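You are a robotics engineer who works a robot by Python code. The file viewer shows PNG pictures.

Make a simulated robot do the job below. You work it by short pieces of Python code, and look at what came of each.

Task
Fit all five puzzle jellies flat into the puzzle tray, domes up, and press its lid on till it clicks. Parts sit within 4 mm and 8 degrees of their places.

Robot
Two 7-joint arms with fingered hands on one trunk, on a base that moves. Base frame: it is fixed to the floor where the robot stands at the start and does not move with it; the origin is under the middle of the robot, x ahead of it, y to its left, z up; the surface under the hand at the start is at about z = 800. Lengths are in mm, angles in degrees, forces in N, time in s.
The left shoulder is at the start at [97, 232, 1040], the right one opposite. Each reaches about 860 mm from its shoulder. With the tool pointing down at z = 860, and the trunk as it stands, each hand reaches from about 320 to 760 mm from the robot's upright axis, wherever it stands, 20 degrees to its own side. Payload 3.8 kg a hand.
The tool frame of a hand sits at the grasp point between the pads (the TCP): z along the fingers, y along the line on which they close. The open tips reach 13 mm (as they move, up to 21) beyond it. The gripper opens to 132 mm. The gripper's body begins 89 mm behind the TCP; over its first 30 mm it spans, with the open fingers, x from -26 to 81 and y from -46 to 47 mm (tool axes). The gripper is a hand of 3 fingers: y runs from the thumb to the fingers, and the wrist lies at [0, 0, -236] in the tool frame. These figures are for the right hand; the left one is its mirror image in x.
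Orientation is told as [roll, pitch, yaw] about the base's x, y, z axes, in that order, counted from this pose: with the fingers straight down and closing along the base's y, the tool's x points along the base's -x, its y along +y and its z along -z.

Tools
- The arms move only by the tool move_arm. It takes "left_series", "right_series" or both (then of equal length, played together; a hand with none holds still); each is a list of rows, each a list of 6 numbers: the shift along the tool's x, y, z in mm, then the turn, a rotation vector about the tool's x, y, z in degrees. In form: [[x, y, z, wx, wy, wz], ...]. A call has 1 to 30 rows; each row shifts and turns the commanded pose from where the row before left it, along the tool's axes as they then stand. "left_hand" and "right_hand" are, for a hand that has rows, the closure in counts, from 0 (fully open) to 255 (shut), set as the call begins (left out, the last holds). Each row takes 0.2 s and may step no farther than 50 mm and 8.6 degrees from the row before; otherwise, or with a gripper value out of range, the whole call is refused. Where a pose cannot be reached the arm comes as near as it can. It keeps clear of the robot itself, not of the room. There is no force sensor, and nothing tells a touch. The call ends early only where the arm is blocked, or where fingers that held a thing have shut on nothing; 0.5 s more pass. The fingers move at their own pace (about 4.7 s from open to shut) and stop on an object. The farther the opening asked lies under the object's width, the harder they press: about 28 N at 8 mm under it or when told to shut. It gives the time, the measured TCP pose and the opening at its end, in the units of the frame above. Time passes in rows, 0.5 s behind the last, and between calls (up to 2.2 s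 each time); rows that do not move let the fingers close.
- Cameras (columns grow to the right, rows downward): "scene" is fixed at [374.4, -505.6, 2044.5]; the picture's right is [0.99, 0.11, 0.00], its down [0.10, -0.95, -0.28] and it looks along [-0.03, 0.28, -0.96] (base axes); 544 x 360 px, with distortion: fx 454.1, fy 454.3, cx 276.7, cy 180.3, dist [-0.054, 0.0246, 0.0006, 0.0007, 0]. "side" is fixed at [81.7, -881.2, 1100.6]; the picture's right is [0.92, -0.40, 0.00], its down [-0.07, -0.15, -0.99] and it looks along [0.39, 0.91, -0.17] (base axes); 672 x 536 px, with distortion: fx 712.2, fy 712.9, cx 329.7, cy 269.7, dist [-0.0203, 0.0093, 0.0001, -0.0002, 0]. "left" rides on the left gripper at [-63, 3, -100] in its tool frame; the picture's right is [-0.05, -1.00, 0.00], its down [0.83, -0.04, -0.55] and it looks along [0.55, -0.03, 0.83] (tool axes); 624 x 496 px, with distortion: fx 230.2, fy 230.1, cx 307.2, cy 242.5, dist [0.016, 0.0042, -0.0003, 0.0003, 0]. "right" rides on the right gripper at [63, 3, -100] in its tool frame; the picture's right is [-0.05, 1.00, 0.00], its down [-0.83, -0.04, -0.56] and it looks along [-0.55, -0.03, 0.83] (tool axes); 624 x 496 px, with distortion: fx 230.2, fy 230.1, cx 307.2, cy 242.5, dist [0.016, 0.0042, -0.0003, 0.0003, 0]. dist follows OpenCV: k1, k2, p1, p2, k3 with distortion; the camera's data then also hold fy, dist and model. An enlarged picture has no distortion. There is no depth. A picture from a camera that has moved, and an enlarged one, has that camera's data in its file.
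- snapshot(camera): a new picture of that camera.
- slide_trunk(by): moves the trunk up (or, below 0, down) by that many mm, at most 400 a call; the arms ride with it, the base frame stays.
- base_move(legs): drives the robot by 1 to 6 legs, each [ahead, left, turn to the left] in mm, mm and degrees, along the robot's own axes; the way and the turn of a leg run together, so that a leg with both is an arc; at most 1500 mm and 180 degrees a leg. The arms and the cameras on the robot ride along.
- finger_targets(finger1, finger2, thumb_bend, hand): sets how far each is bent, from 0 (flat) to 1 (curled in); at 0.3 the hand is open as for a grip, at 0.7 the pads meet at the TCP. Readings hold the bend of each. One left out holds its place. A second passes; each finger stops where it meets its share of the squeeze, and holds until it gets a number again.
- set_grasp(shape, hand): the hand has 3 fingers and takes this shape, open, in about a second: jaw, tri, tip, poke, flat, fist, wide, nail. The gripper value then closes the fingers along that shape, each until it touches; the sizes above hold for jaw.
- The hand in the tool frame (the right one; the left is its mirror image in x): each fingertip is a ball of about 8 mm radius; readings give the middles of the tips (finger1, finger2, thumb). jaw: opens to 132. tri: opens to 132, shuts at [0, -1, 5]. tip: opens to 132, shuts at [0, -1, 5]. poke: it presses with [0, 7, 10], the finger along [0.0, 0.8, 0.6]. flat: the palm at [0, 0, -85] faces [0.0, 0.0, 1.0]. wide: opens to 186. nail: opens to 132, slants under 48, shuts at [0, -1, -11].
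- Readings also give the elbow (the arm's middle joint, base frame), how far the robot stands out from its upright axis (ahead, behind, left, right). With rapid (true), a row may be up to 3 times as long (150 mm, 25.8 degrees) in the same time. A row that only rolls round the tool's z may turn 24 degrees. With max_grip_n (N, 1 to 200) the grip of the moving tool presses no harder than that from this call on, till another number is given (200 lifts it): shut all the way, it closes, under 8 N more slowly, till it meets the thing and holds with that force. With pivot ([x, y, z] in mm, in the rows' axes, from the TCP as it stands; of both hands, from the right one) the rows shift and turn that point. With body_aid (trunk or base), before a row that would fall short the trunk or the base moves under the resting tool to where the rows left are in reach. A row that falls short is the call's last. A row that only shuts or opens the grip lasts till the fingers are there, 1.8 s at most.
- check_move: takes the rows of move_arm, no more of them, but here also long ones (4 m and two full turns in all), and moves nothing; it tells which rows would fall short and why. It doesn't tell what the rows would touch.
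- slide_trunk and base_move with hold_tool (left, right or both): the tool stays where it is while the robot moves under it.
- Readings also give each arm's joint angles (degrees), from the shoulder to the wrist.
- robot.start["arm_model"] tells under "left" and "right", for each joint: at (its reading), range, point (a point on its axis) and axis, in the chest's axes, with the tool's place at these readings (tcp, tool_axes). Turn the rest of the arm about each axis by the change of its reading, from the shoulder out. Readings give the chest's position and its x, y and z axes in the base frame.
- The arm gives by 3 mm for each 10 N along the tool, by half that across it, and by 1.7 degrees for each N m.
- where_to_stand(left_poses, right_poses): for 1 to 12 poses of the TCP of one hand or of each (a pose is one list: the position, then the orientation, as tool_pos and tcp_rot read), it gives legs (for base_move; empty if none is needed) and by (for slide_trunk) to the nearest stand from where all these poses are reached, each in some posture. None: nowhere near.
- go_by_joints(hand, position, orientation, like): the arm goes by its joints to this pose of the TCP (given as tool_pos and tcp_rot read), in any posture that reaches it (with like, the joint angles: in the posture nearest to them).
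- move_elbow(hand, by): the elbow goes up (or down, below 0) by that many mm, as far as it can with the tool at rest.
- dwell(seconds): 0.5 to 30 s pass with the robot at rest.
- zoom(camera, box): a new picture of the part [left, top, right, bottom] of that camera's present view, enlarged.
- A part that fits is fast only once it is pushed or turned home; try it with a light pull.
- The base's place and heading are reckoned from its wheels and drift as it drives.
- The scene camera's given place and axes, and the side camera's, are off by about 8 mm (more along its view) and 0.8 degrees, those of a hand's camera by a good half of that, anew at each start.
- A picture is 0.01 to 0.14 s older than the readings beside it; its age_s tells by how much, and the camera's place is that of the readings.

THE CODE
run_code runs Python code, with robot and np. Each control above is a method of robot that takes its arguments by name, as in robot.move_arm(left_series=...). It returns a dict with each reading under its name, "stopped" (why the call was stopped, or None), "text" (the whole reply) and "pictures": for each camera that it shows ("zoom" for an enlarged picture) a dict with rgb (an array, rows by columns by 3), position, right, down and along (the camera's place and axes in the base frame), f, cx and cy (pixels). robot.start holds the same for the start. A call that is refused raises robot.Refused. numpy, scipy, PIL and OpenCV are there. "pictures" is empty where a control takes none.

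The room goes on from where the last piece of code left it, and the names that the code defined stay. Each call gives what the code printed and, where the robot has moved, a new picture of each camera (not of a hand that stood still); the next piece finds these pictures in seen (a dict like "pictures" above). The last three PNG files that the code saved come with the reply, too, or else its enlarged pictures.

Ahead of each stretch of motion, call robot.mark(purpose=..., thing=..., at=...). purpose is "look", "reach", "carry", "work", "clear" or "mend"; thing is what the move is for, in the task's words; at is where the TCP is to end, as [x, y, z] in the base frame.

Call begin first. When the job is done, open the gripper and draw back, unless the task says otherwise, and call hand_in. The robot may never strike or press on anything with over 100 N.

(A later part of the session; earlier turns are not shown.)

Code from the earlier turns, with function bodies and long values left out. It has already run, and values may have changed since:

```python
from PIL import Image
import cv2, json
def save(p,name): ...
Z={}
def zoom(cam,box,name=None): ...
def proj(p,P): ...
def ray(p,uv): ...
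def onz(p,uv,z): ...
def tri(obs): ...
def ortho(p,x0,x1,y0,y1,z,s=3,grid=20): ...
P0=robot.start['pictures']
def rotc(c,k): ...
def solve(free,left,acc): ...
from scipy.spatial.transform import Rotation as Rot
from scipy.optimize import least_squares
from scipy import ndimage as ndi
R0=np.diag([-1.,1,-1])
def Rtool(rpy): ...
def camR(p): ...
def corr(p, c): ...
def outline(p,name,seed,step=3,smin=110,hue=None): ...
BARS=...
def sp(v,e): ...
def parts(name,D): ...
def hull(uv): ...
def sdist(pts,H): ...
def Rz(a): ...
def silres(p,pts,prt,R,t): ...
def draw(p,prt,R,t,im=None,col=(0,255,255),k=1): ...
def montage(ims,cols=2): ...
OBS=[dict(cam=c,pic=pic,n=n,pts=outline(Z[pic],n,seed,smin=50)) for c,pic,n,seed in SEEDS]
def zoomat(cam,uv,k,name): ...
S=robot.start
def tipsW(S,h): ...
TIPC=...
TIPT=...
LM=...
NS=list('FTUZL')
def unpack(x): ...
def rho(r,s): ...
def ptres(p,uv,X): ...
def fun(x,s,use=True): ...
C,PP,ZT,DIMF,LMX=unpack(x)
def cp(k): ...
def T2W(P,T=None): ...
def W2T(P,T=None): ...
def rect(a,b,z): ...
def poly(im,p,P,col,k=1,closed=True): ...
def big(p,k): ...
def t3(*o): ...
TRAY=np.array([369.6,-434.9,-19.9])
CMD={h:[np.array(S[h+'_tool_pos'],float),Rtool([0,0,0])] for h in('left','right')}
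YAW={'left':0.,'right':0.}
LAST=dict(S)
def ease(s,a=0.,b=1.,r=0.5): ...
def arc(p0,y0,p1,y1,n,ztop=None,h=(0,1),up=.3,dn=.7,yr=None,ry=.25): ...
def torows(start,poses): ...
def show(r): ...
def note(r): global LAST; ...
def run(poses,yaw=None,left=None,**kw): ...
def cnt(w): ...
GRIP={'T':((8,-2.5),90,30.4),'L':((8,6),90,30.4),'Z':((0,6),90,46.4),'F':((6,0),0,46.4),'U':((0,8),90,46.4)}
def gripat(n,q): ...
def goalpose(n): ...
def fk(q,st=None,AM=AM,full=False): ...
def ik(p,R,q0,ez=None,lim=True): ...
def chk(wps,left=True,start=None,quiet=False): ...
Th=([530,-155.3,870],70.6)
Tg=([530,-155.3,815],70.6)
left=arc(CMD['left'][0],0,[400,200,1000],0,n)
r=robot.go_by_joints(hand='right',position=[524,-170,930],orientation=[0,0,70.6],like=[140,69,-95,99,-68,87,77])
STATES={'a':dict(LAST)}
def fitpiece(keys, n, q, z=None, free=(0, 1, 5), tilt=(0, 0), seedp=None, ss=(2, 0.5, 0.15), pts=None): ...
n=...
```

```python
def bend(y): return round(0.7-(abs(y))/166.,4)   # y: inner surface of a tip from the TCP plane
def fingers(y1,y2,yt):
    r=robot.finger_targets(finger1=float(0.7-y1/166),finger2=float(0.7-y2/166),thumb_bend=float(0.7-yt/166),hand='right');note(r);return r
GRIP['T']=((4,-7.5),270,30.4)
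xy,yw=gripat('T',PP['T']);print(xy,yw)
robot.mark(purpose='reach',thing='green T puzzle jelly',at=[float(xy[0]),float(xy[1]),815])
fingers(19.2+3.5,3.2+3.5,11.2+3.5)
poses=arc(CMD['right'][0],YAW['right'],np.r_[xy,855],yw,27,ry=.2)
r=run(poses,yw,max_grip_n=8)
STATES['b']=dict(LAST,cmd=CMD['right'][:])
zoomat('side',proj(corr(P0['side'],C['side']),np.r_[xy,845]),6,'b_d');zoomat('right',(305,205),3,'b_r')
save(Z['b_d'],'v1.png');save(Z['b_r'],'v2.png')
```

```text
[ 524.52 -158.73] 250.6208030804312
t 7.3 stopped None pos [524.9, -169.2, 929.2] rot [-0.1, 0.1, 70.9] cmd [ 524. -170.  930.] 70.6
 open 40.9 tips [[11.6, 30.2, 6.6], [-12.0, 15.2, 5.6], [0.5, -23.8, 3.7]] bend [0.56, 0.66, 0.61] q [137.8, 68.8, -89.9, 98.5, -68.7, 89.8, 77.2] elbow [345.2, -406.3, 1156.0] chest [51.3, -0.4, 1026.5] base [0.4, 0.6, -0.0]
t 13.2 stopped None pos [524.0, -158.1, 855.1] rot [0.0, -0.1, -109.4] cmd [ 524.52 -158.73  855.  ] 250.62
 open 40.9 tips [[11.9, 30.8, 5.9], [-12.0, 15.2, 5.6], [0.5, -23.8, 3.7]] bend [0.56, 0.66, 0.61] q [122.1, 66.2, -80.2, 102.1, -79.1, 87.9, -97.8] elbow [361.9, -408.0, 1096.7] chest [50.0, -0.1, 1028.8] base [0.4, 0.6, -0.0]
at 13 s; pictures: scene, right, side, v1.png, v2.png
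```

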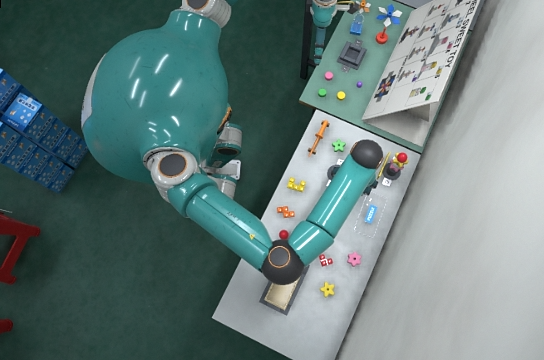

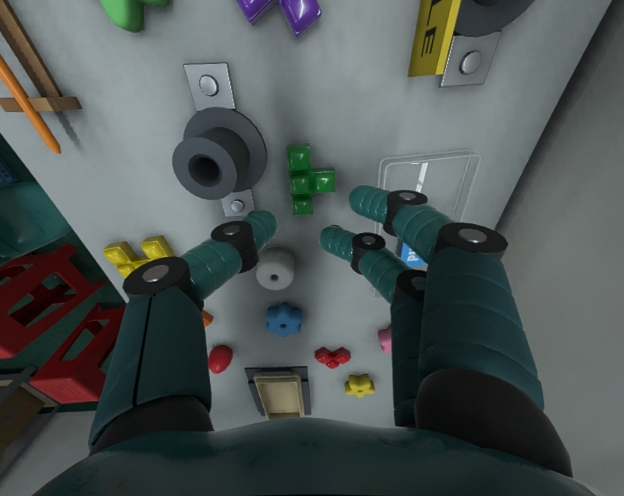

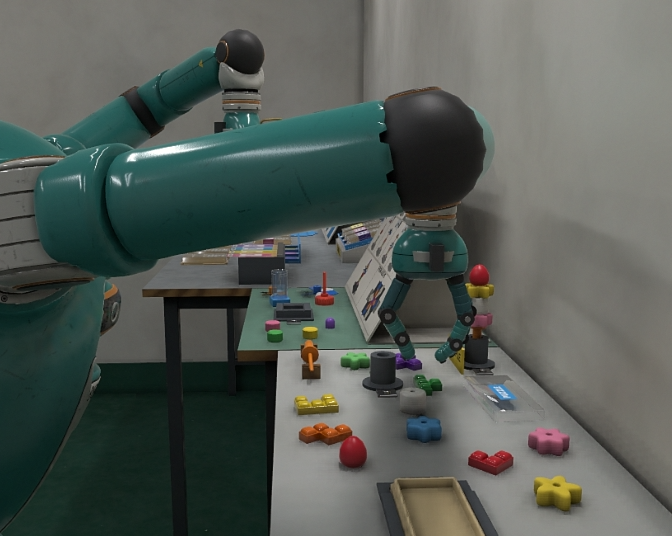

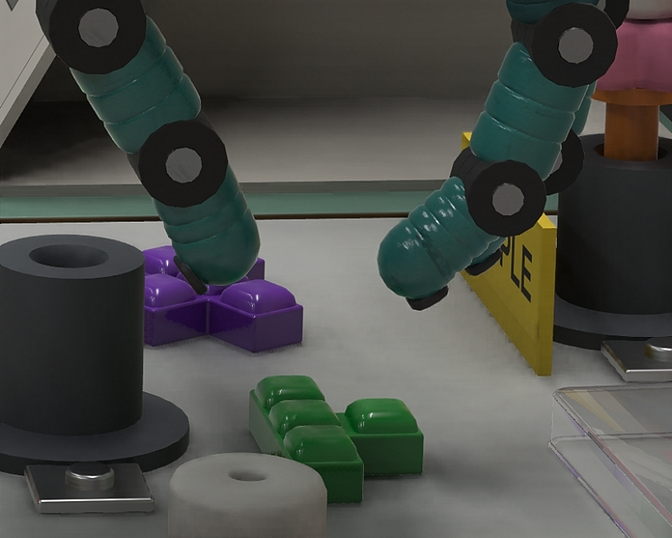

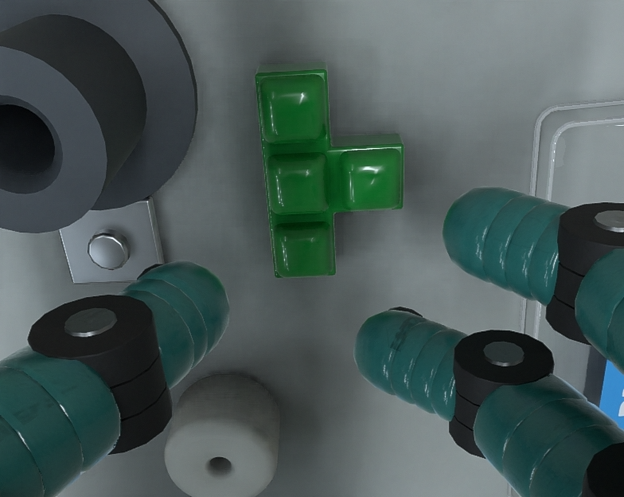

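```python
zoomat('right',(312,182),6,'b_rT');zoomat('right',(305,360),4,'b_r2');zoomat('right',(235,120),2.2,'b_r3')
STATES['0']=dict(S,cmd=[np.array(S['right_tool_pos']),Rtool([0,0,0])]);STATES['a']['cmd']=[np.array([524,-170,930.]),Rtool([0,0,70.6])]
for k in Z:
    if Z[k]['cam']=='right': Z[k]['st']=k[0] if k[1]=='_' and k[0] in 'ab' else '0'
HN=dict(position=np.array([63,3,-100.]))
Rn=Rtool(S['right_tcp_rot']).T@camR(Z['r1']);HN['right'],HN['down'],HN['along']=Rn.T
def toolpose(st,d=np.zeros(6)):
    s=STATES[st];p=(np.array(s['right_tool_pos'])+s['cmd'][0])/2
    R=Rot.from_matrix([Rtool(s['right_tcp_rot']),s['cmd'][1]]).mean().as_matrix() if 'Rm' not in s else s['Rm'];s['Rm']=R
    return p+d[:3],Rot.from_rotvec(d[3:],degrees=True).as_matrix()@R
def handcam(p,tp,he):
    h=corr(HN,he);q=dict(p);q['position']=tp[0]+tp[1]@h['position']
    for a in('right','down','along'): q[a]=tp[1]@h[a]
    return q
def balledge(p,c,r,a0,a1,n=12,w=.25):
    im=ndi.gaussian_filter(np.asarray(p['rgb']).astype(float),(1,1,0));out=[]
    for a in np.radians(np.linspace(a0,a1,n)):
        s=np.arange(r*(1-w),r*(1+w),.5);q=np.asarray(c)+s[:,None]*[np.cos(a),np.sin(a)]
        v=np.stack([ndi.map_coordinates(im[...,i],q.T[::-1],order=1) for i in range(3)],1)
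        g=np.linalg.norm(np.diff(v,axis=0),axis=1);j=np.argmax(g);out.append((q[j]+q[j+1])/2)
    return np.array(out)
BALL=[('a_rt','a',0,(464,173),42,130,260),('a_rt','a',1,(457,290),38,130,250),('a_rt','a',2,(163,249),46,-100,30),('a_d','a',0,(206,459),35,-30,70),('a_d','a',2,(442,440),40,100,200),
      ('b_r','b',0,(486,230),43,120,260),('b_r','b',1,(393,347),37,120,260),('b_r','b',2,(184,307),45,-100,30),('b_d','b',1,(417,258),39,115,235),('b_d','b',2,(216,243),44,-20,90)]
BOBS=[];ims={}
for k,st,i,c,r_,a0,a1 in BALL:
    e=balledge(Z[k],c,r_,a0,a1,w=.15);BOBS.append((k,st,i,e))
    im=ims.setdefault(k,big(Z[k],1))
    for q in e: cv2.circle(im,tuple(np.round(q).astype(int)),1,(255,0,0),-1)
Image.fromarray(montage(list(ims.values())+[big(Z['b_r2'],1),big(Z['b_r3'],1)],3)).save('m.png')
```

```text
at 13 s; pictures: none, as the robot has not moved
```

View /workdir/runs/start0/m.png

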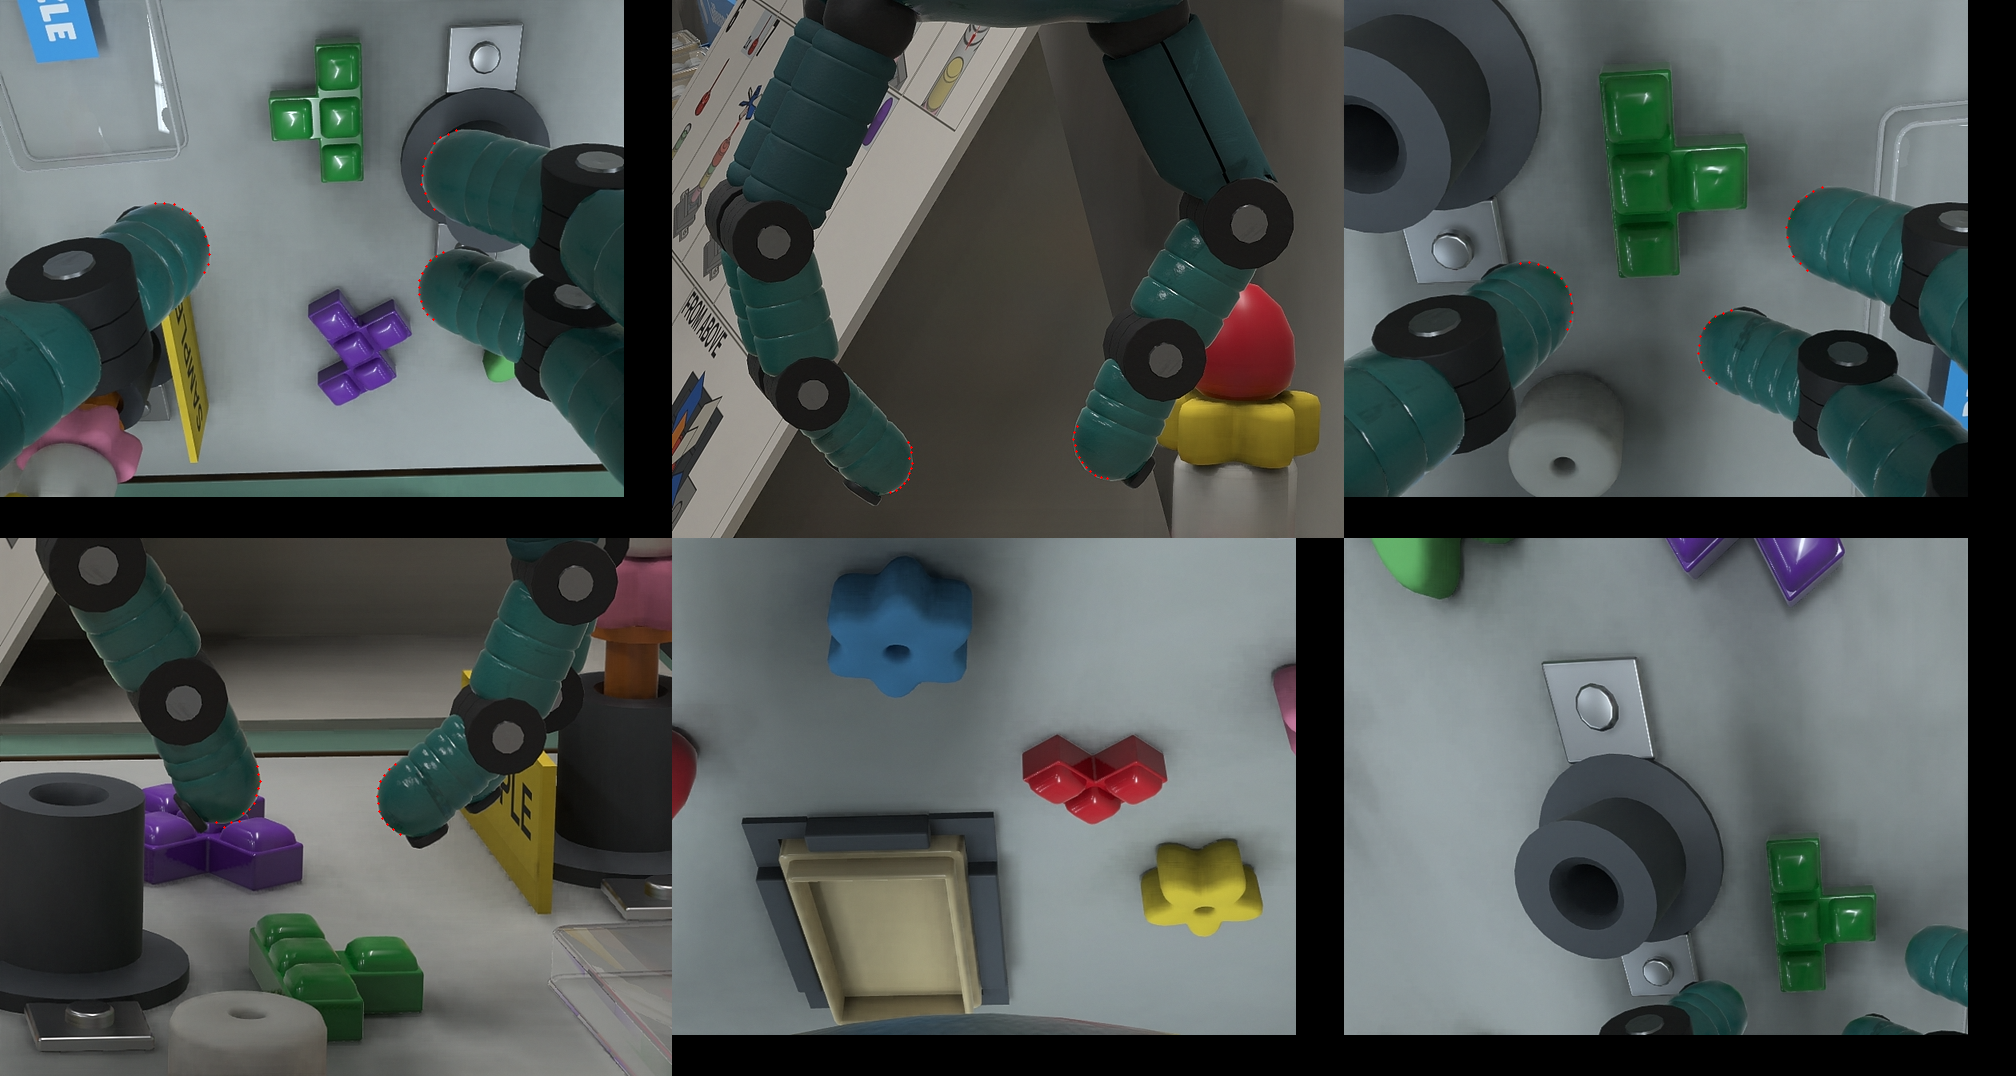

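```python
for k,n in (('a_r','T'),('a_rF','F'),('a_rU','U'),('b_rT','T'),('b_r2','L'),('a_s','L')):
    p=cp(k);OBS.append(dict(cam=Z[k]['cam'],pic=k,n=n,pts=outline(p,n,proj(p,np.r_[PP[n][:2],810]),smin=50,step=5)))
LM['blue'].append(('b_r2',(225,114)));LM['ystar'].append(('b_r2',(533,372)));LM['white'].append(('b_r',(219,466)));LM['post'].append(('b_r3',(242,356)))
LM['screw']=[('a_r',(423,154)),('b_r',(107,251)),('s2',(457,116))]
PLATE=[('r4',(513,117),(-1,1)),('d7',(14,243),(-1,1)),('r2',(484,489),(1,1)),('d7',(508,230),(1,1)),('r2',(63,33),(-1,-1)),('r2',(43,354),(1,-1)),('b_r2',(337,466),(1,-1)),('b_r2',(138,470),(-1,-1)),('a_s',(360,91),(1,1))]
class Prob:
    def __init__(s): s.v={};s.t=[]
    def var(s,n,x): s.v[n]=np.atleast_1d(np.array(x,float))
    def add(s,names,f): s.t.append((names,f))
    def solve(s,it=6,sc=1):
        off={};o=0
        for n,x in s.v.items(): off[n]=o;o+=len(x)
        for _ in range(it):
            Hh=np.eye(o)*1e-4;g=np.zeros(o);cost=0
            for names,f in s.t:
                a=[s.v[n].copy() for n in names];r,rob=f(*a);r=np.ravel(r);J=[];idx=[]
                for n,x in zip(names,a):
                    for i in range(len(x)):
                        x[i]+=1e-3;J.append((np.ravel(f(*a)[0])-r)/1e-3);x[i]-=1e-3;idx.append(off[n]+i)
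                J=np.array(J).T;w=np.ones(len(r)) if not rob else rob/(sc**2+r**2)
                Hh[np.ix_(idx,idx)]+=J.T@(J*w[:,None]);g[idx]+=J.T@(w*r);cost+=(w*r*r).sum()
            d=-np.linalg.solve(Hh,g)
            for n,x in s.v.items(): x+=d[off[n]:off[n]+len(x)]
        sd=np.sqrt(np.diag(np.linalg.inv(Hh)));s.sd={n:sd[off[n]:off[n]+len(x)] for n,x in s.v.items()};return cost
B=Prob()
for c in('scene','side','left'):
    B.var(c,C[c]);B.add([c],lambda x,c=c:(x/(np.array([6,6,10,.5,.5,.5])*(1 if c!='left' else .55)),0))
B.var('he',C['right']);B.add(['he'],lambda x:(x/[3.5,3.5,5,.35,.35,.35],0))
def addstate(st):
    B.var('st'+st,np.zeros(6));B.add(['st'+st],lambda x:(x/[.6,.6,.6,.12,.12,.12],0))
for st in STATES: addstate(st)
for n in NS:B.var(n,PP[n])
for n in LM:B.var(n,LMX[n] if n in LMX else tri([(cp(k),uv) for k,uv in LM[n]])[0])
B.var('zt',ZT);B.var('dim',DIMF);B.add(['dim'],lambda x:((x-[16,1.6,9,6.7,4.6,.8])/[.03,.5,1,1,1,.2],0));B.var('tray',TRAY);B.var('plate',[41,73,1.6]);B.var('rad',[8,9])
def cv(k):
    p=Z[k]
    if p['cam']=='right': return ['he','st'+p['st']],lambda he,d:handcam(p,toolpose(p['st'],d),he)
    return [p['cam']],lambda c:corr(p,c)
def addobs(k,names,f):
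    cn,cf=cv(k);m=len(cn);B.add(cn+names,lambda *a:f(cf(*a[:m]),*a[m:]))
def addsil(k,n,pts): addobs(k,[n,'zt','dim'],lambda p,q,zt,D:(silres(p,pts,parts(n,D),Rz(q[2]),np.r_[q[:2],zt])/.2,.15))
for o in OBS: addsil(o['pic'],o['n'],o['pts'])
for n in LM:
    for k,uv in LM[n]: addobs(k,[n],lambda p,X,uv=uv,k=k:(ptres(p,uv,X)/(1 if k=='s0' else .4),0))
def addplate(k,uv,sg): addobs(k,['tray','plate','zt'],lambda p,T,pl,zt:(ptres(p,uv,Rz(T[2])@(pl*[*sg,1])+np.r_[T[:2],zt])/.35,0))
for a in PLATE: addplate(*a)
for k,uv,X,sg in TIPC: addobs(k,[],lambda p,uv=uv,X=X,sg=sg:(ptres(p,uv,X)/(sg*2),0))
for k,uvs,X,rad in TIPT[3:]: addobs(k,[],lambda p,uvs=uvs,X=X,rad=rad:((np.linalg.norm(np.cross(X-p['position'],ray(p,uvs)),axis=1)-rad)/1.5,0))
def addball(k,st,i,e):
    nm=f'tip{st}{i}'
    if nm not in B.v:
        t0=np.array(STATES[st]['right_fingertips'][i]);t0[0]=(12,-12,0)[i];B.var(nm,t0);B.add([nm],lambda x:((x-t0)/[.2,.35,.35],0))
    def g(p,d,t,rad):
        tp=toolpose(st,d);X=tp[0]+tp[1]@t
        return (np.linalg.norm(np.cross(X-p['position'],ray(p,e)),axis=1)-rad[i//2])/.25,.5
    p=Z[k]
    if p['cam']=='right': B.add(['he','st'+st,nm,'rad'],lambda he,d,t,rad:g(handcam(p,toolpose(st,d),he),d,t,rad))
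    else: B.add([p['cam'],'st'+st,nm,'rad'],lambda c,d,t,rad:g(corr(p,c),d,t,rad))
for a in BOBS: addball(*a)
for sc in (10,3,1): print(B.solve(4,sc))
for n in B.v: print(n,B.v[n],B.sd[n])
for st in STATES: print(st,toolpose(st,B.v['st'+st])[0],'cmd',STATES[st]['cmd'][0],'read',STATES[st]['right_tool_pos'],'fk',fk(STATES[st]['right_joint angles'],STATES[st])[0])
```

```text
55.079282382981866
116.61028682814802
229.82186900893797
scene [-4.78  3.65  1.51 -0.31 -0.55  0.35] [1.9  3.49 1.66 0.16 0.08 0.06]
side [-0.52 -1.86 -2.68 -0.4   0.05 -0.09] [0.75 0.4  1.19 0.02 0.05 0.03]
left [ 0.62 -0.47 -3.09 -0.05  0.36  0.19] [0.6  0.51 0.5  0.09 0.08 0.07]
he [ 1.69  4.37 -2.48 -0.34 -0.14  0.09] [0.28 0.23 0.31 0.08 0.08 0.08]
sta [ 0.14  0.1   0.33 -0.02 -0.02  0.05] [0.36 0.36 0.31 0.09 0.08 0.07]
stb [-0.3  -0.09 -0.29 -0.03 -0.03 -0.04] [0.36 0.37 0.36 0.08 0.09 0.07]
st0 [-0.19  0.64  0.14 -0.05 -0.04 -0.07] [0.43 0.44 0.37 0.08 0.1  0.07]
F [553.91 -58.14  10.3 ] [0.34 0.38 0.14]
T [ 523.66 -150.54  -19.39] [0.3  0.33 0.13]
U [ 374.58 -167.75  -12.03] [0.33 0.34 0.12]
Z [ 355.37 -249.4    12.53] [0.34 0.34 0.15]
L [ 469.72 -371.31   21.78] [0.34 0.4  0.23]
pink [ 549.92 -352.71  815.48] [0.6  0.56 0.63]
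ystar [ 484.95 -439.79  814.31] [0.44 0.52 0.47]
white [ 476.14 -208.46  823.55] [0.36 0.41 0.47]
gstar [487.37 -32.27 814.3 ] [0.4  0.49 0.56]
post [ 486.02 -115.56  840.2 ] [0.36 0.4  0.49]
blue [ 450.74 -275.71  815.37] [0.4  0.45 0.48]
screw [ 473.61 -149.73  804.93] [0.39 0.4  0.78]
zt [800.14] [0.39]
dim [16.01  1.57  8.63  6.8   4.74  0.86] [0.02 0.05 0.08 0.13 0.2  0.09]
tray [ 369.79 -435.09  -19.99] [0.41 0.5  0.1 ]
plate [41.09 72.96  1.75] [0.13 0.23 0.24]
rad [7.55 8.56] [0.17 0.19]
tipa0 [11.83 26.93  4.87] [0.17 0.19 0.25]
tipa1 [-11.93  27.02   5.2 ] [0.17 0.2  0.29]
tipa2 [  0.   -27.35   4.12] [0.16 0.23 0.25]
tipb0 [11.81 30.66  5.68] [0.17 0.2  0.32]
tipb1 [-11.76  14.88   5.53] [0.16 0.19 0.24]
tipb2 [  0.04 -23.65   3.97] [0.16 0.22 0.26]
a [ 524.59 -169.5   930.03] cmd [ 524. -170.  930.] read [524.9, -169.2, 929.4] fk [ 524.48 -170.61  930.1 ]
b [ 523.96 -158.5   854.76] cmd [ 524.52 -158.73  855.  ] read [524.0, -158.1, 855.1] fk [ 523.29 -158.91  855.73]
0 [ 398.51 -402.06 1000.74] cmd [ 398.7 -402.7 1000.6] read [398.7, -402.7, 1000.6] fk [ 399.08 -403.16 1000.55]
at 13 s; pictures: none, as the robot has not moved
```

```python
def sync():
    global ZT,DIMF,TRAY
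    for c in('scene','side','left'): C[c]=B.v[c].copy()
    C['right']=B.v['he'].copy();ZT=float(B.v['zt'][0]);DIMF=B.v['dim'].copy();TRAY=B.v['tray'].copy()
    for n in NS: PP[n]=B.v[n].copy()
sync()
DELTA={}
def cp(k):
    p=Z[k]
    if p['cam']!='right': return corr(p,C[p['cam']])
    st=p['st'];return handcam(p,toolpose(st,DELTA.get(st,B.v.get('st'+st,np.zeros(6)))),C['right'])
CUR='b'
def newstate(st):
    global CUR
    CUR=st;STATES[st]=dict({k:v for k,v in LAST.items() if k!='pictures'},cmd=[CMD['right'][0].copy(),CMD['right'][1].copy()])
def fullcam(cam):
    return handcam(P0['right'],toolpose(CUR,DELTA.get(CUR,np.zeros(6))),C['right']) if cam=='right' else corr(P0[cam],C[cam])
def look(cam,X,k,nm):
    nm=CUR+'_'+nm;p=zoomat(cam,proj(fullcam(cam),np.asarray(X,float)) if len(X)==3 else X,k,nm);p['st']=CUR;return nm
def go(p,y,n,**kw):
    a={k:kw.pop(k) for k in list(kw) if k in('ztop','h','up','dn','yr','ry')}
    return run(arc(CMD['right'][0],YAW['right'],np.asarray(p,float),y,n,**a),y,**kw)
xy,yw=gripat('T',PP['T']);print(xy,yw)
go(np.r_[xy+[.4,-.2],816.0],yw,7)
newstate('c')
k1=look('side',np.r_[xy,825],6,'d');k2=look('right',(305,225),3,'r')
save(Z[k1],'v1.png');save(Z[k2],'v2.png')
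def tipsin(q,st=None,z=None):
    st=st or CUR;tp=toolpose(st,DELTA.get(st,np.zeros(6)));T=np.array(STATES[st]['right_fingertips'])@tp[1].T+tp[0]
    return (T-[q[0],q[1],ZT if z is None else z])@Rz(q[-1])
f=fitpiece([k2],'T',PP['T']);print(f,tipsin(f[0]))
```

```text
[ 524.94 -158.94] 250.61052874977304
t 15.0 stopped None pos [525.9, -158.0, 815.8] rot [0.0, -0.1, -109.4] cmd [ 525.34 -159.14  816.  ] 250.61
 open 40.9 tips [[11.9, 30.8, 5.9], [-12.0, 15.2, 5.6], [0.5, -23.8, 3.7]] bend [0.56, 0.66, 0.61] q [118.3, 65.3, -81.4, 102.6, -82.6, 84.4, -97.3] elbow [365.4, -409.4, 1078.0] chest [50.0, -0.1, 1028.8] base [0.4, 0.6, -0.0]
(array([ 523.39, -150.14,  800.14,    0.  ,    0.  ,  -19.4 ]), np.float64(0.09), np.float64(0.99)) [[ 35.7    4.68   9.85]
 [ 20.1  -19.22  10.17]
 [-18.9   -6.72  12.06]]
at 15 s; pictures: scene, right, side, v1.png, v2.png
```

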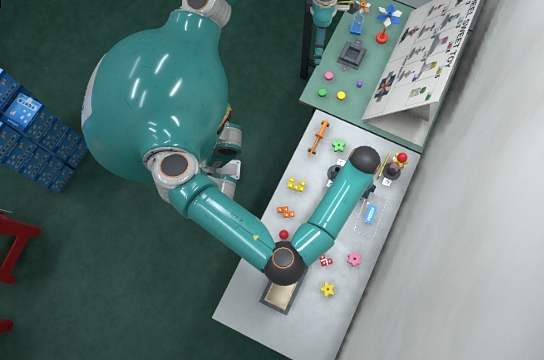

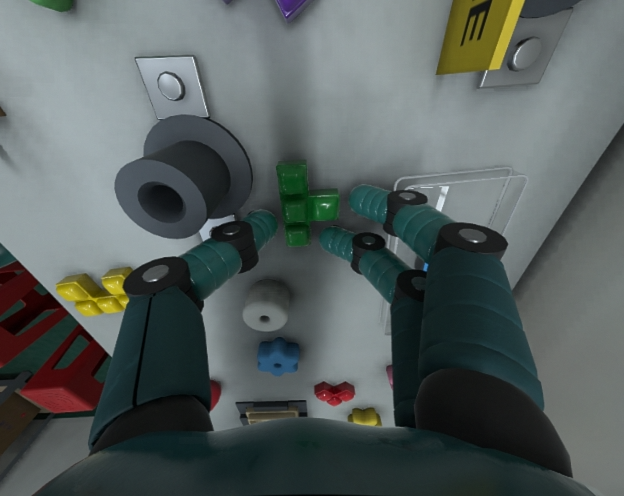

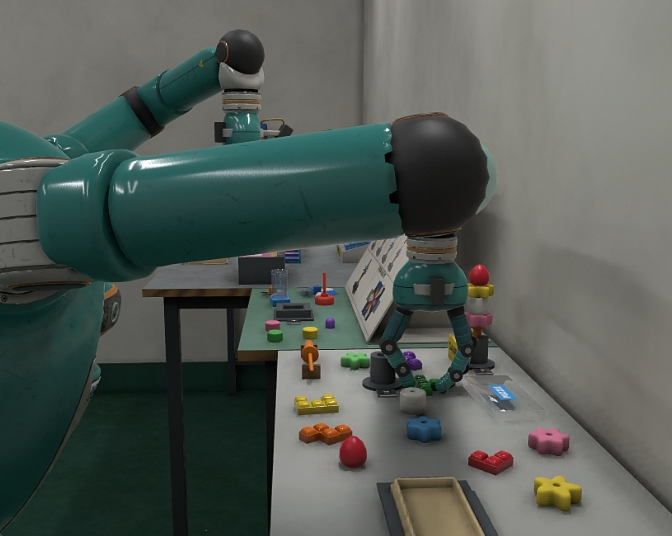

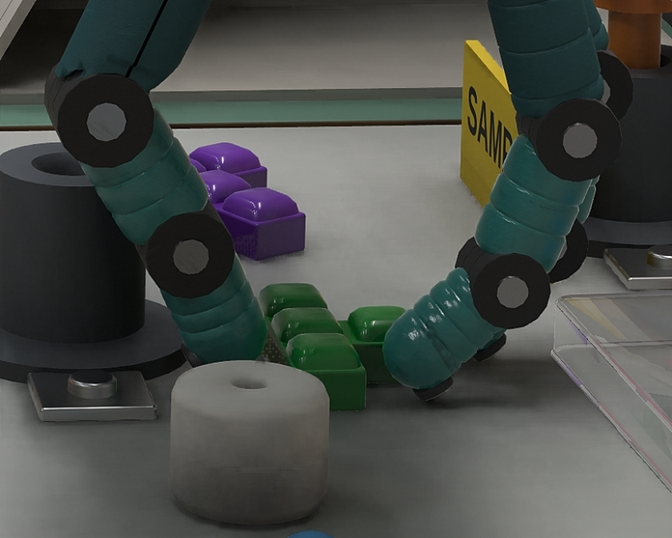

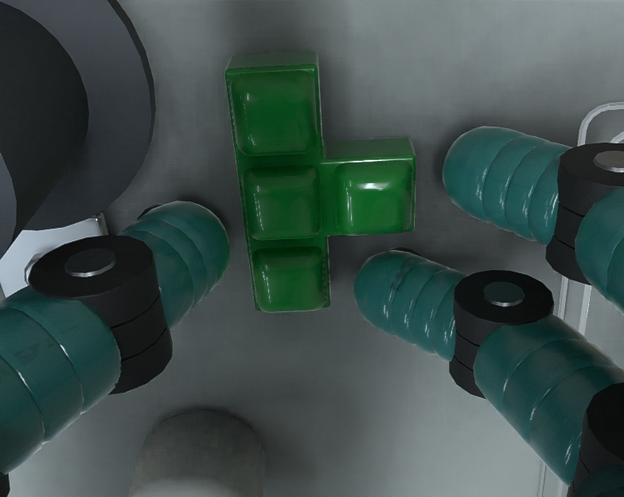

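```python
fingers(14,-2,7.5)
newstate('d')
k1=look('side',np.r_[xy,825],6,'d');k2=look('right',(305,215),4,'r')
save(Z[k1],'v1.png');save(Z[k2],'v2.png')
f=fitpiece([k2],'T',PP['T']);print(f,tipsin(f[0]));print(fitpiece([k2],'T',PP['T'],free=range(6)))
```

```text
t 16.2 stopped None pos [525.8, -158.1, 816.0] rot [0.0, -0.1, -109.5] cmd [ 525.34 -159.14  816.  ] 250.61
 open 29.4 tips [[12.0, 23.8, 5.3], [-11.6, 7.8, 5.0], [0.4, -18.5, 4.5]] bend [0.6, 0.7, 0.65] q [118.3, 65.4, -81.3, 102.6, -82.6, 84.4, -97.3] elbow [364.1, -411.7, 1075.9] chest [50.0, -0.1, 1028.8] base [0.4, 0.6, -0.0]
(array([ 523.15, -150.06,  800.14,    0.  ,    0.  ,  -18.57]), np.float64(0.06), np.float64(0.82)) [[ 29.     4.29  10.55]
 [ 12.64 -19.06  10.87]
 [-13.47  -6.66  11.36]]
(array([ 523.25, -149.94,  800.39,    0.34,   -0.4 ,  -18.55]), np.float64(0.04), np.float64(0.83))
at 16 s; pictures: scene, right, side, v1.png, v2.png
```

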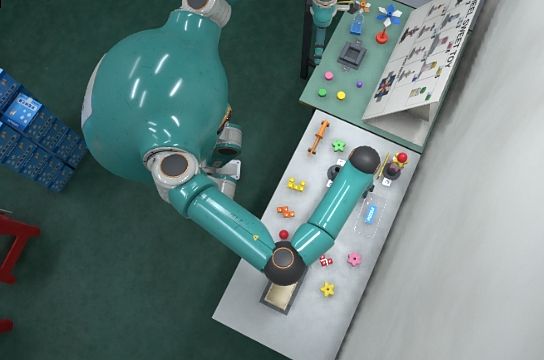

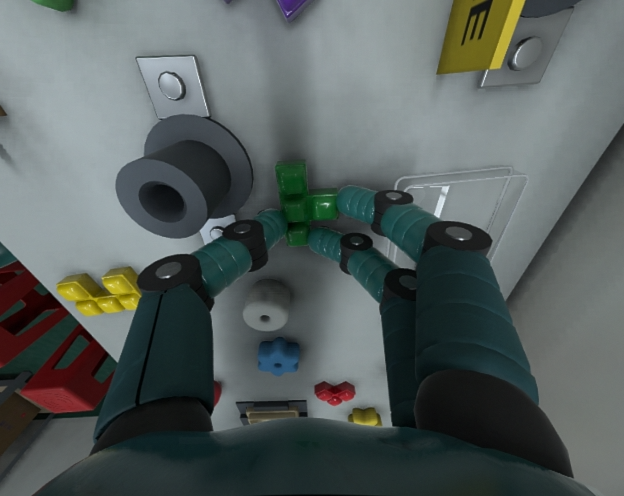

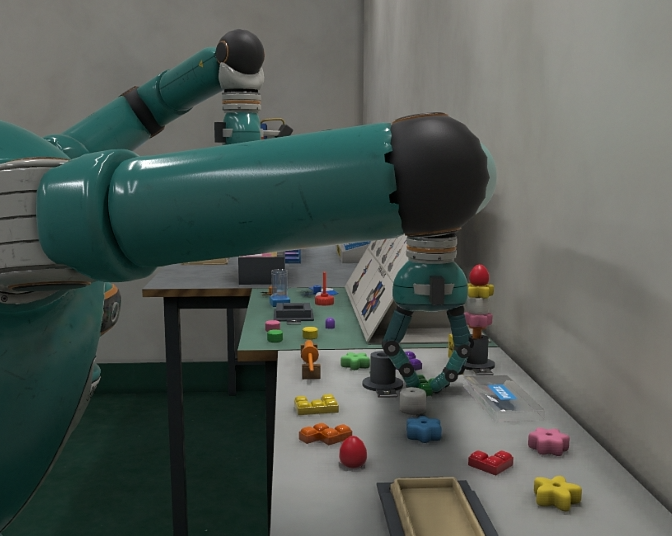

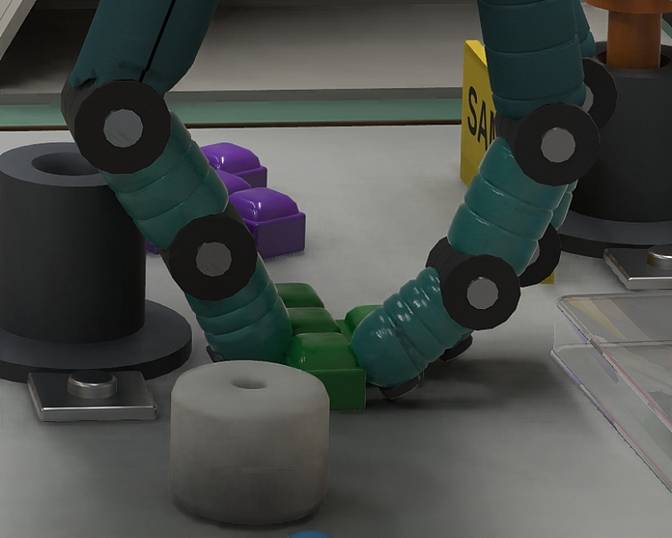

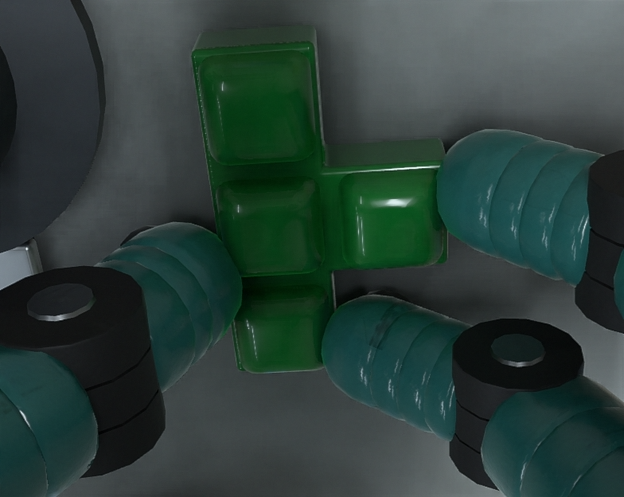

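```python
def RR(w): return Rot.from_rotvec([w[3],w[4],0],degrees=True).as_matrix()@Rz(w[5])
def inhand(v,st=None):
    st=st or CUR;p,R=toolpose(st,DELTA.get(st,np.zeros(6)));return R.T@(v[:3]-p),R.T@RR(v)
def heldpose(ih,st=None):
    st=st or CUR;p,R=toolpose(st,DELTA.get(st,np.zeros(6)));Q=R@ih[1];yw=np.degrees(np.arctan2(Q[1,0]-Q[0,1],Q[0,0]+Q[1,1]))
    return np.r_[p+R@ih[0],Rot.from_matrix(Q@Rz(yw).T).as_rotvec(degrees=True)[:2],yw]
def toolfor(ih,q,z,near):
    Q=R0@ih[1];a=np.degrees(np.arctan2(Q[1,0]-Q[0,1],Q[0,0]+Q[1,1]));yw=q[2]-a;yw+=360*round((near-yw)/360)
    return np.r_[q[:2],z]-Rtool([0,0,yw])@ih[0],yw
IH=inhand(f[0]);print(IH)
p,yw=toolfor(IH,goalpose('T'),ZT+19,70);print(p,yw)
robot.mark(purpose='carry',thing='green T puzzle jelly',at=[float(p[0]),float(p[1]),float(p[2]-9)])
go(p,yw,30,ztop=878,up=.2,dn=.72,h=(.1,.93),yr=(.13,1),ry=.15)
newstate('e')
v=heldpose(IH)
k1=look('side',v[:3],6,'d');k2=look('right',(305,215),4,'r');k3=look('right',(305,160),1.6,'rw')
save(Z[k1],'v1.png');save(Z[k2],'v2.png');save(Z[k3],'v3.png')
def fit6(keys,n,v,free=range(6),**kw): return fitpiece(keys,n,[v[0],v[1],v[5]],z=v[2],tilt=v[3:5],free=free,**kw)
def intray(v): return np.r_[W2T(v[:3]),(Rz(-TRAY[2])@[v[3],v[4],0])[:2],(v[5]-TRAY[2]+45)%90-45]
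print('pred',intray(v))
for ks,fr in (([k2],range(6)),([k1,k2],range(6))):
    f=fit6(ks,'T',v,fr);print(intray(f[0]),f[1:])
```

```text
(array([ 7.28, -5.13, 15.85]), array([[ 0.02,  1.  , -0.  ],
       [ 1.  , -0.02, -0.  ],
       [-0.  , -0.  , -1.  ]]))
[ 393.57 -401.86  834.99] 69.1308313397797
t 22.5 stopped None pos [392.9, -402.5, 836.0] rot [0.0, 0.1, 69.2] cmd [ 393.57 -401.86  834.99] 69.13
 open 28.8 tips [[12.0, 23.8, 5.3], [-11.6, 7.8, 5.0], [0.4, -18.5, 4.5]] bend [0.6, 0.7, 0.65] q [111.1, 114.7, -82.7, 124.4, -77.6, 79.9, 55.2] elbow [135.1, -544.1, 1116.5] chest [51.2, -0.2, 1025.5] base [0.4, 0.6, -0.0]
pred [15.8  31.57 19.51 -0.1   0.    0.03]
[15.42 36.21 12.2   9.91 13.2   2.79] (np.float64(0.14), np.float64(0.61))
[16.87 32.89 19.27 -4.56 -8.11 -0.26] (np.float64(0.5), np.float64(0.34))
at 22 s; pictures: scene, right, side, v1.png, v2.png, v3.png
```

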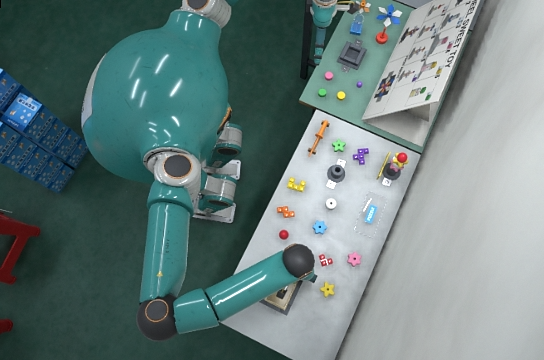

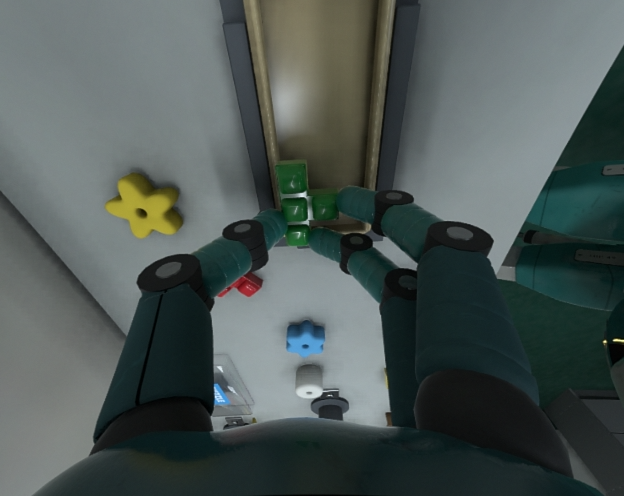

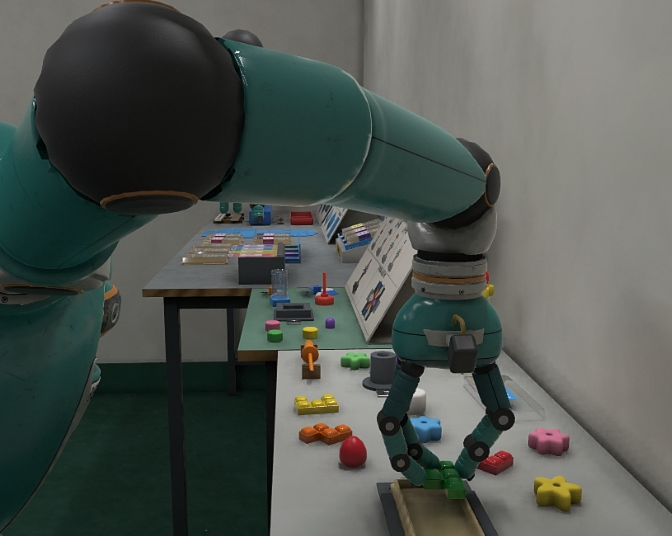

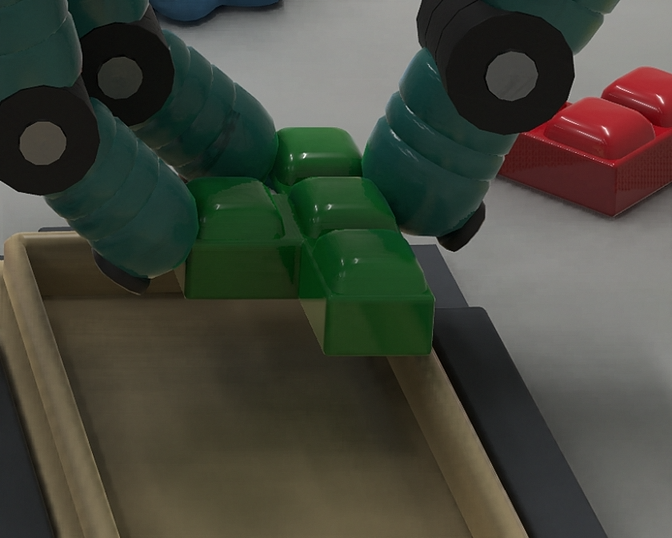

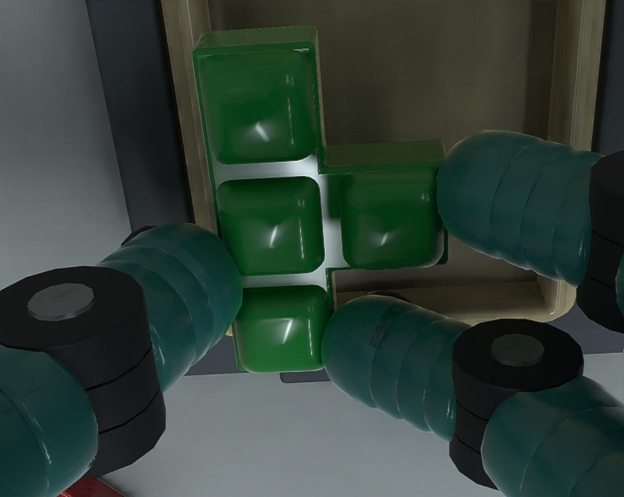

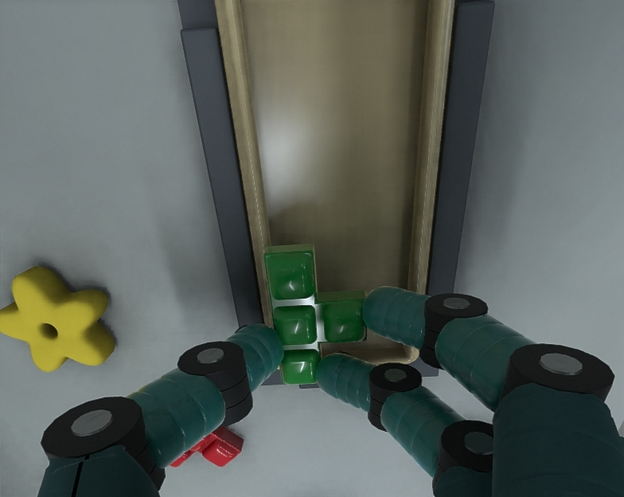

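```python
def box(x0,x1,y0,y1,z0,z1): return np.array([[x,y,z] for x in(x0,x1) for y in(y0,y1) for z in(z0,z1)],float)
def holder(D):
    a,b,h,hb,ly,lx,a2,b2=D
    return [box(-a,a,-b,b,0,h),box(-a2,a2,-ly,ly,0,hb),box(-lx,lx,-b2,b2,0,hb),box(-27,27,-59,59,0,12.3)]
HD=np.array([41.1,73,1.75,7,42,20,41,73])
def tealmask(p):
    hsv=cv2.cvtColor(cv2.GaussianBlur(np.asarray(p['rgb']).astype(np.uint8),(0,0),1.2),cv2.COLOR_RGB2HSV)
    m=(hsv[...,0]>80)&(hsv[...,0]<104)&(hsv[...,1]>85);return ndi.binary_dilation(ndi.binary_opening(m,iterations=2),iterations=5)
def edgepts(p,prt,R,t,mm=1.5,step=5,occ=None,gmin=1.5,dark=False):
    im=ndi.gaussian_filter(np.asarray(p['rgb']).astype(float),(1,1,0));tm=tealmask(p);h,w=tm.shape
    Hs=[hull(proj(p,q@R.T+t)) for q in prt];Q=[];N=[]
    for H_ in Hs:
        e=np.roll(H_,-1,0)-H_;L=np.linalg.norm(e,axis=1);cs=np.r_[0,np.cumsum(L)];s=np.arange(2,cs[-1],step);j=np.searchsorted(cs,s)-1
        Q.append(H_[j]+e[j]*((s-cs[j])/L[j])[:,None]);N.append(np.stack([e[j,1],-e[j,0]],1)/L[j,None])
    Q=np.concatenate(Q);N=np.concatenate(N)
    rp=max(3,mm*p['f']/((t-p['position'])@p['along']))
    ok=(np.min([sdist(Q+N*1.5,H_) for H_ in Hs],0)>0.5)&(Q[:,0]>rp+2)&(Q[:,0]<w-rp-3)&(Q[:,1]>rp+2)&(Q[:,1]<h-rp-3)
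    Q,N=Q[ok],N[ok];ok=~tm[Q[:,1].astype(int),Q[:,0].astype(int)]
    if occ: ok&=np.min([sdist(Q,hull(proj(p,q))) for q in occ],0)>2
    Q,N=Q[ok],N[ok];s=np.arange(-rp,rp+.01,.25);T=np.stack([-N[:,1],N[:,0]],1);V=0
    if len(Q)==0: return Q
    for o in(-2,0,2):
        X=Q[:,None]+s[None,:,None]*N[:,None]+o*T[:,None]
        V=V+np.stack([ndi.map_coordinates(im[...,i],[X[...,1],X[...,0]],order=1) for i in range(3)],-1)/3
    dV=ndi.gaussian_filter1d(V,2,axis=1,order=1,mode='nearest')*4
    if dark: G=dV.mean(-1)
    else: G=np.linalg.norm(dV-.6*dV.mean(-1,keepdims=True),axis=-1)
    j=G.argmax(1);ok=(G.max(1)>gmin)&(j>1)&(j<len(s)-2)
    return (Q+s[j][:,None]*N)[ok]
def trayRt(T=None,zt=None):
    T=TRAY if T is None else T;return Rz(T[2]),np.r_[T[:2],ZT if zt is None else zt]
k4=look('right',(320,110),2.3,'rh');k5=look('right',(320,235),4,'rh2');k6=look('right',(145,210),4,'ry');k7=look('right',(305,350),5,'rb')
addstate('e');B.var('hd',HD);B.add(['hd'],lambda x:((x-[41.1,73,1.75,7,42,20,41,73])/[.3,.3,.3,2,3,3,.3,.3],0))
nb=len(B.t)
for mm in (3,1.2):
    B.t=B.t[:nb];ims=[]
    for k in ['r2','d7','b_r2','l3',k4,k5]:
        e=edgepts(cp(k),holder(B.v['hd']),*trayRt(),mm=mm,step=7,dark=True,gmin=4)
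        addobs(k,['tray','hd','zt'],lambda p,T,D,zt,e=e:(silres(p,e,holder(D),*trayRt(T,zt))/.2,.15));ims.append((k,e))
    for sc in (4,1):B.solve(2,sc)
    sync()
HD=B.v['hd'].copy()
for n in('hd','tray','zt','he','ste','side'):print(n,B.v[n],B.sd[n])
out=[]
for k,e in ims:
    im=draw(cp(k),holder(HD),*trayRt(),col=(255,0,0))
    for q in e: cv2.circle(im,tuple(np.round(q).astype(int)),1,(0,255,255),-1)
    out.append(im)
Image.fromarray(montage(out,3)).save('m.png')
print(toolpose('e',B.v['ste'])[0],CMD['right'][0],intray(heldpose(IH)))
```

```text
hd [41.13 73.03  1.81  6.09 44.55 19.8  41.02 73.  ] [0.06 0.12 0.12 0.12 0.49 0.22 0.07 0.12]
tray [ 369.6  -435.02  -20.  ] [0.34 0.37 0.06]
zt [800.26] [0.33]
he [ 1.44  4.3  -2.3  -0.36 -0.09  0.09] [0.27 0.22 0.29 0.07 0.08 0.08]
ste [ 0.66 -0.03 -0.38  0.02 -0.04  0.07] [0.35 0.38 0.34 0.11 0.11 0.08]
side [-0.97 -2.1  -2.83 -0.41  0.07 -0.09] [0.68 0.37 0.93 0.02 0.05 0.02]
[ 393.9  -402.21  835.12] [ 393.57 -401.86  834.99] [16.   31.57 19.39 -0.1   0.    0.04]
at 22 s; pictures: none, as the robot has not moved
```

View /workdir/runs/start0/m.png

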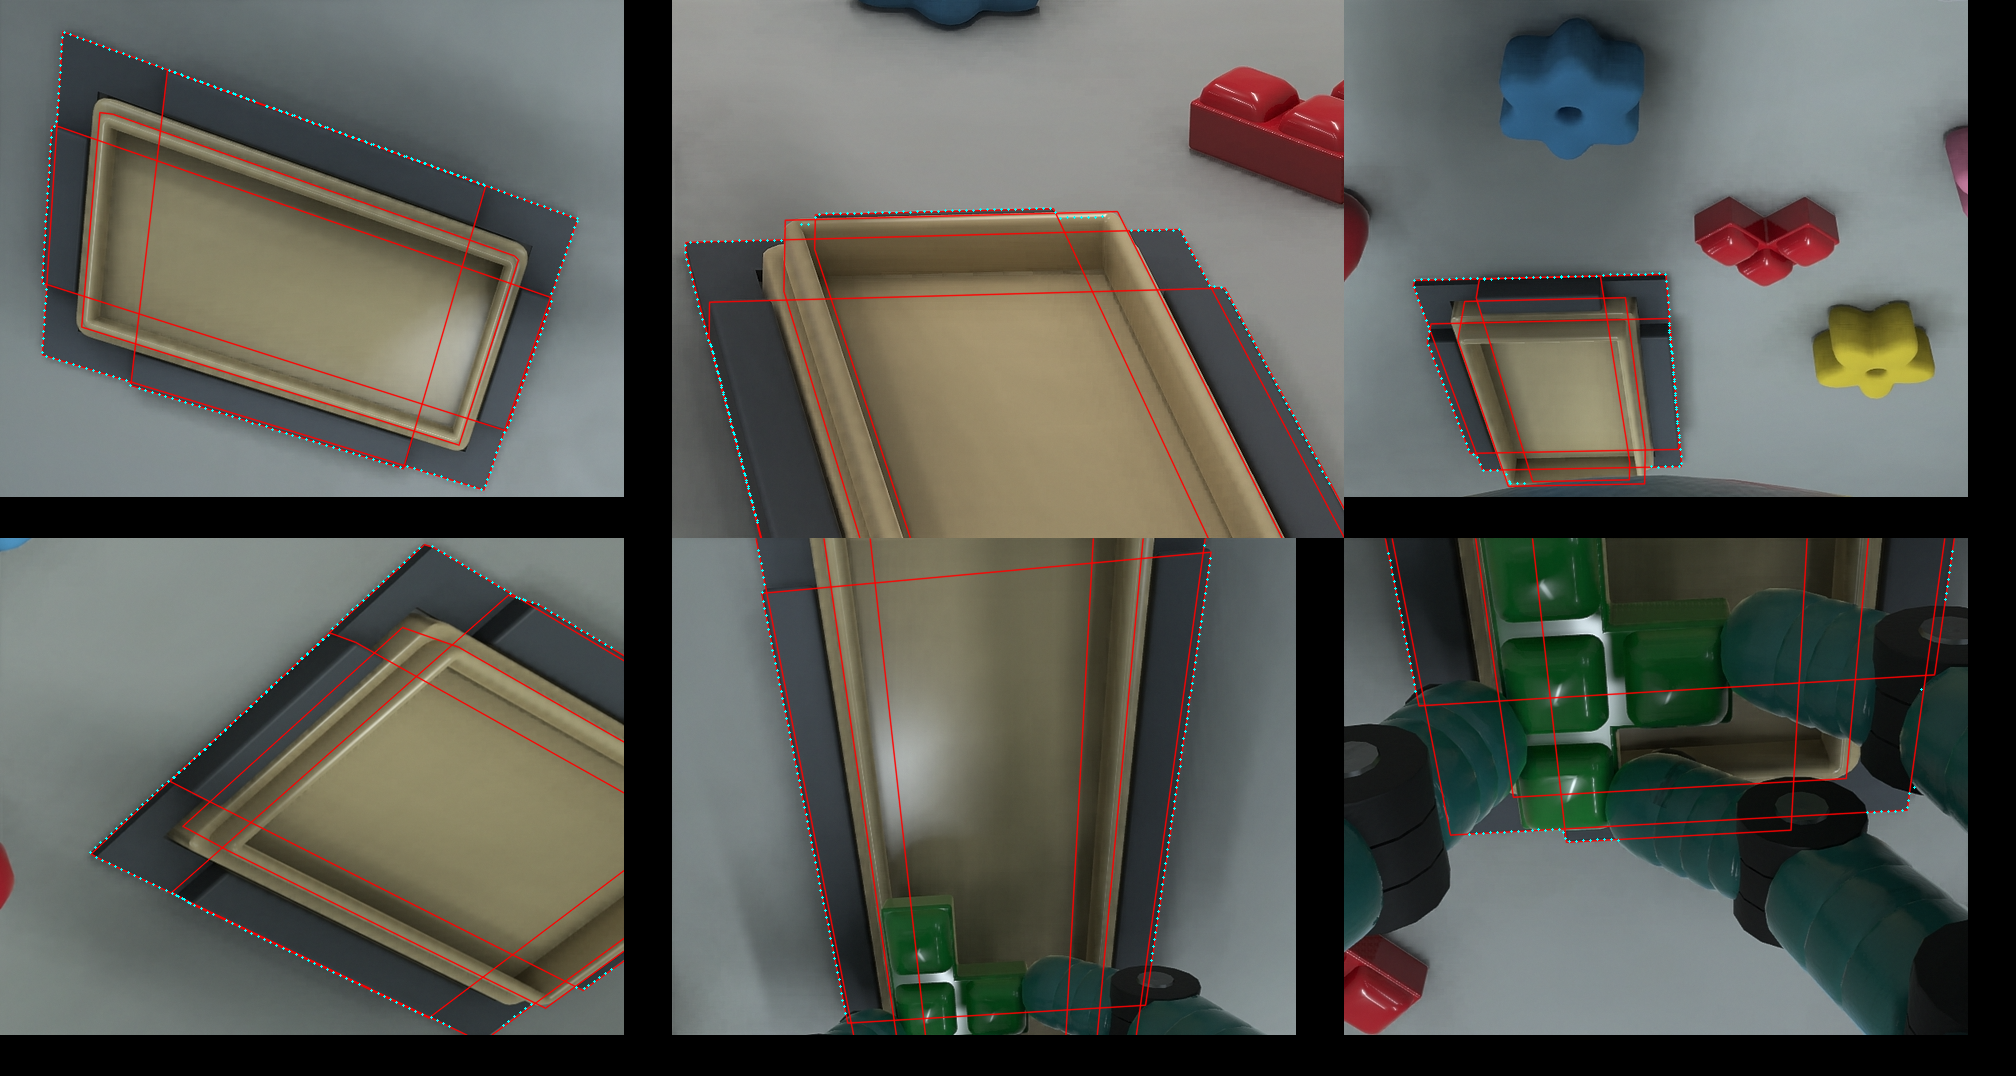

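```python
def track(keys,n,v,free=range(6),occ=None,mms=(1.8,.9)):
    for mm in mms:
        pts=[edgepts(cp(k),parts(n,DIMF),RR(v),v[:3],mm=mm,occ=occ) for k in keys]
        ks=[k for k,a in zip(keys,pts) if len(a)>5];pts=[a for a in pts if len(a)>5]
        f=fit6(ks,n,v,free,pts=pts,ss=(.6,.15));v=f[0]
    return f
v=heldpose(IH)
for ks,fr in (([k2],(0,1,5)),([k1],(0,1,5)),([k1,k2],range(6))):
    f=track(ks,'T',v,fr);print(intray(f[0]),f[1:])
def overlay(k,items=(),kk=1.5,tray=True):
    p=cp(k);im=big(p,kk)
    if tray:
        for a,b,z,col in [(24.5,56.5,3,(255,255,0)),(24.5,56.5,12,(0,0,255))]: poly(im,p,T2W(rect(a,b,z)),col,kk)
    for n,v in items: draw(p,parts(n,DIMF)[:len(BARS[n])],RR(v),v[:3],im,k=kk)
    return im
Image.fromarray(montage([overlay(k,[('T',f[0])]) for k in(k1,k2,k4,k5)],2)).save('m.png')
```

```text
[16.65 31.66 19.39 -0.1   0.   -0.02] (np.float64(0.05), np.float64(0.87))
[16.02 30.33 19.39 -0.1   0.   -0.24] (np.float64(0.15), np.float64(0.75))
[16.54 31.97 18.46  0.33  1.54  0.1 ] (np.float64(0.09), np.float64(0.81))
at 22 s; pictures: none, as the robot has not moved
```

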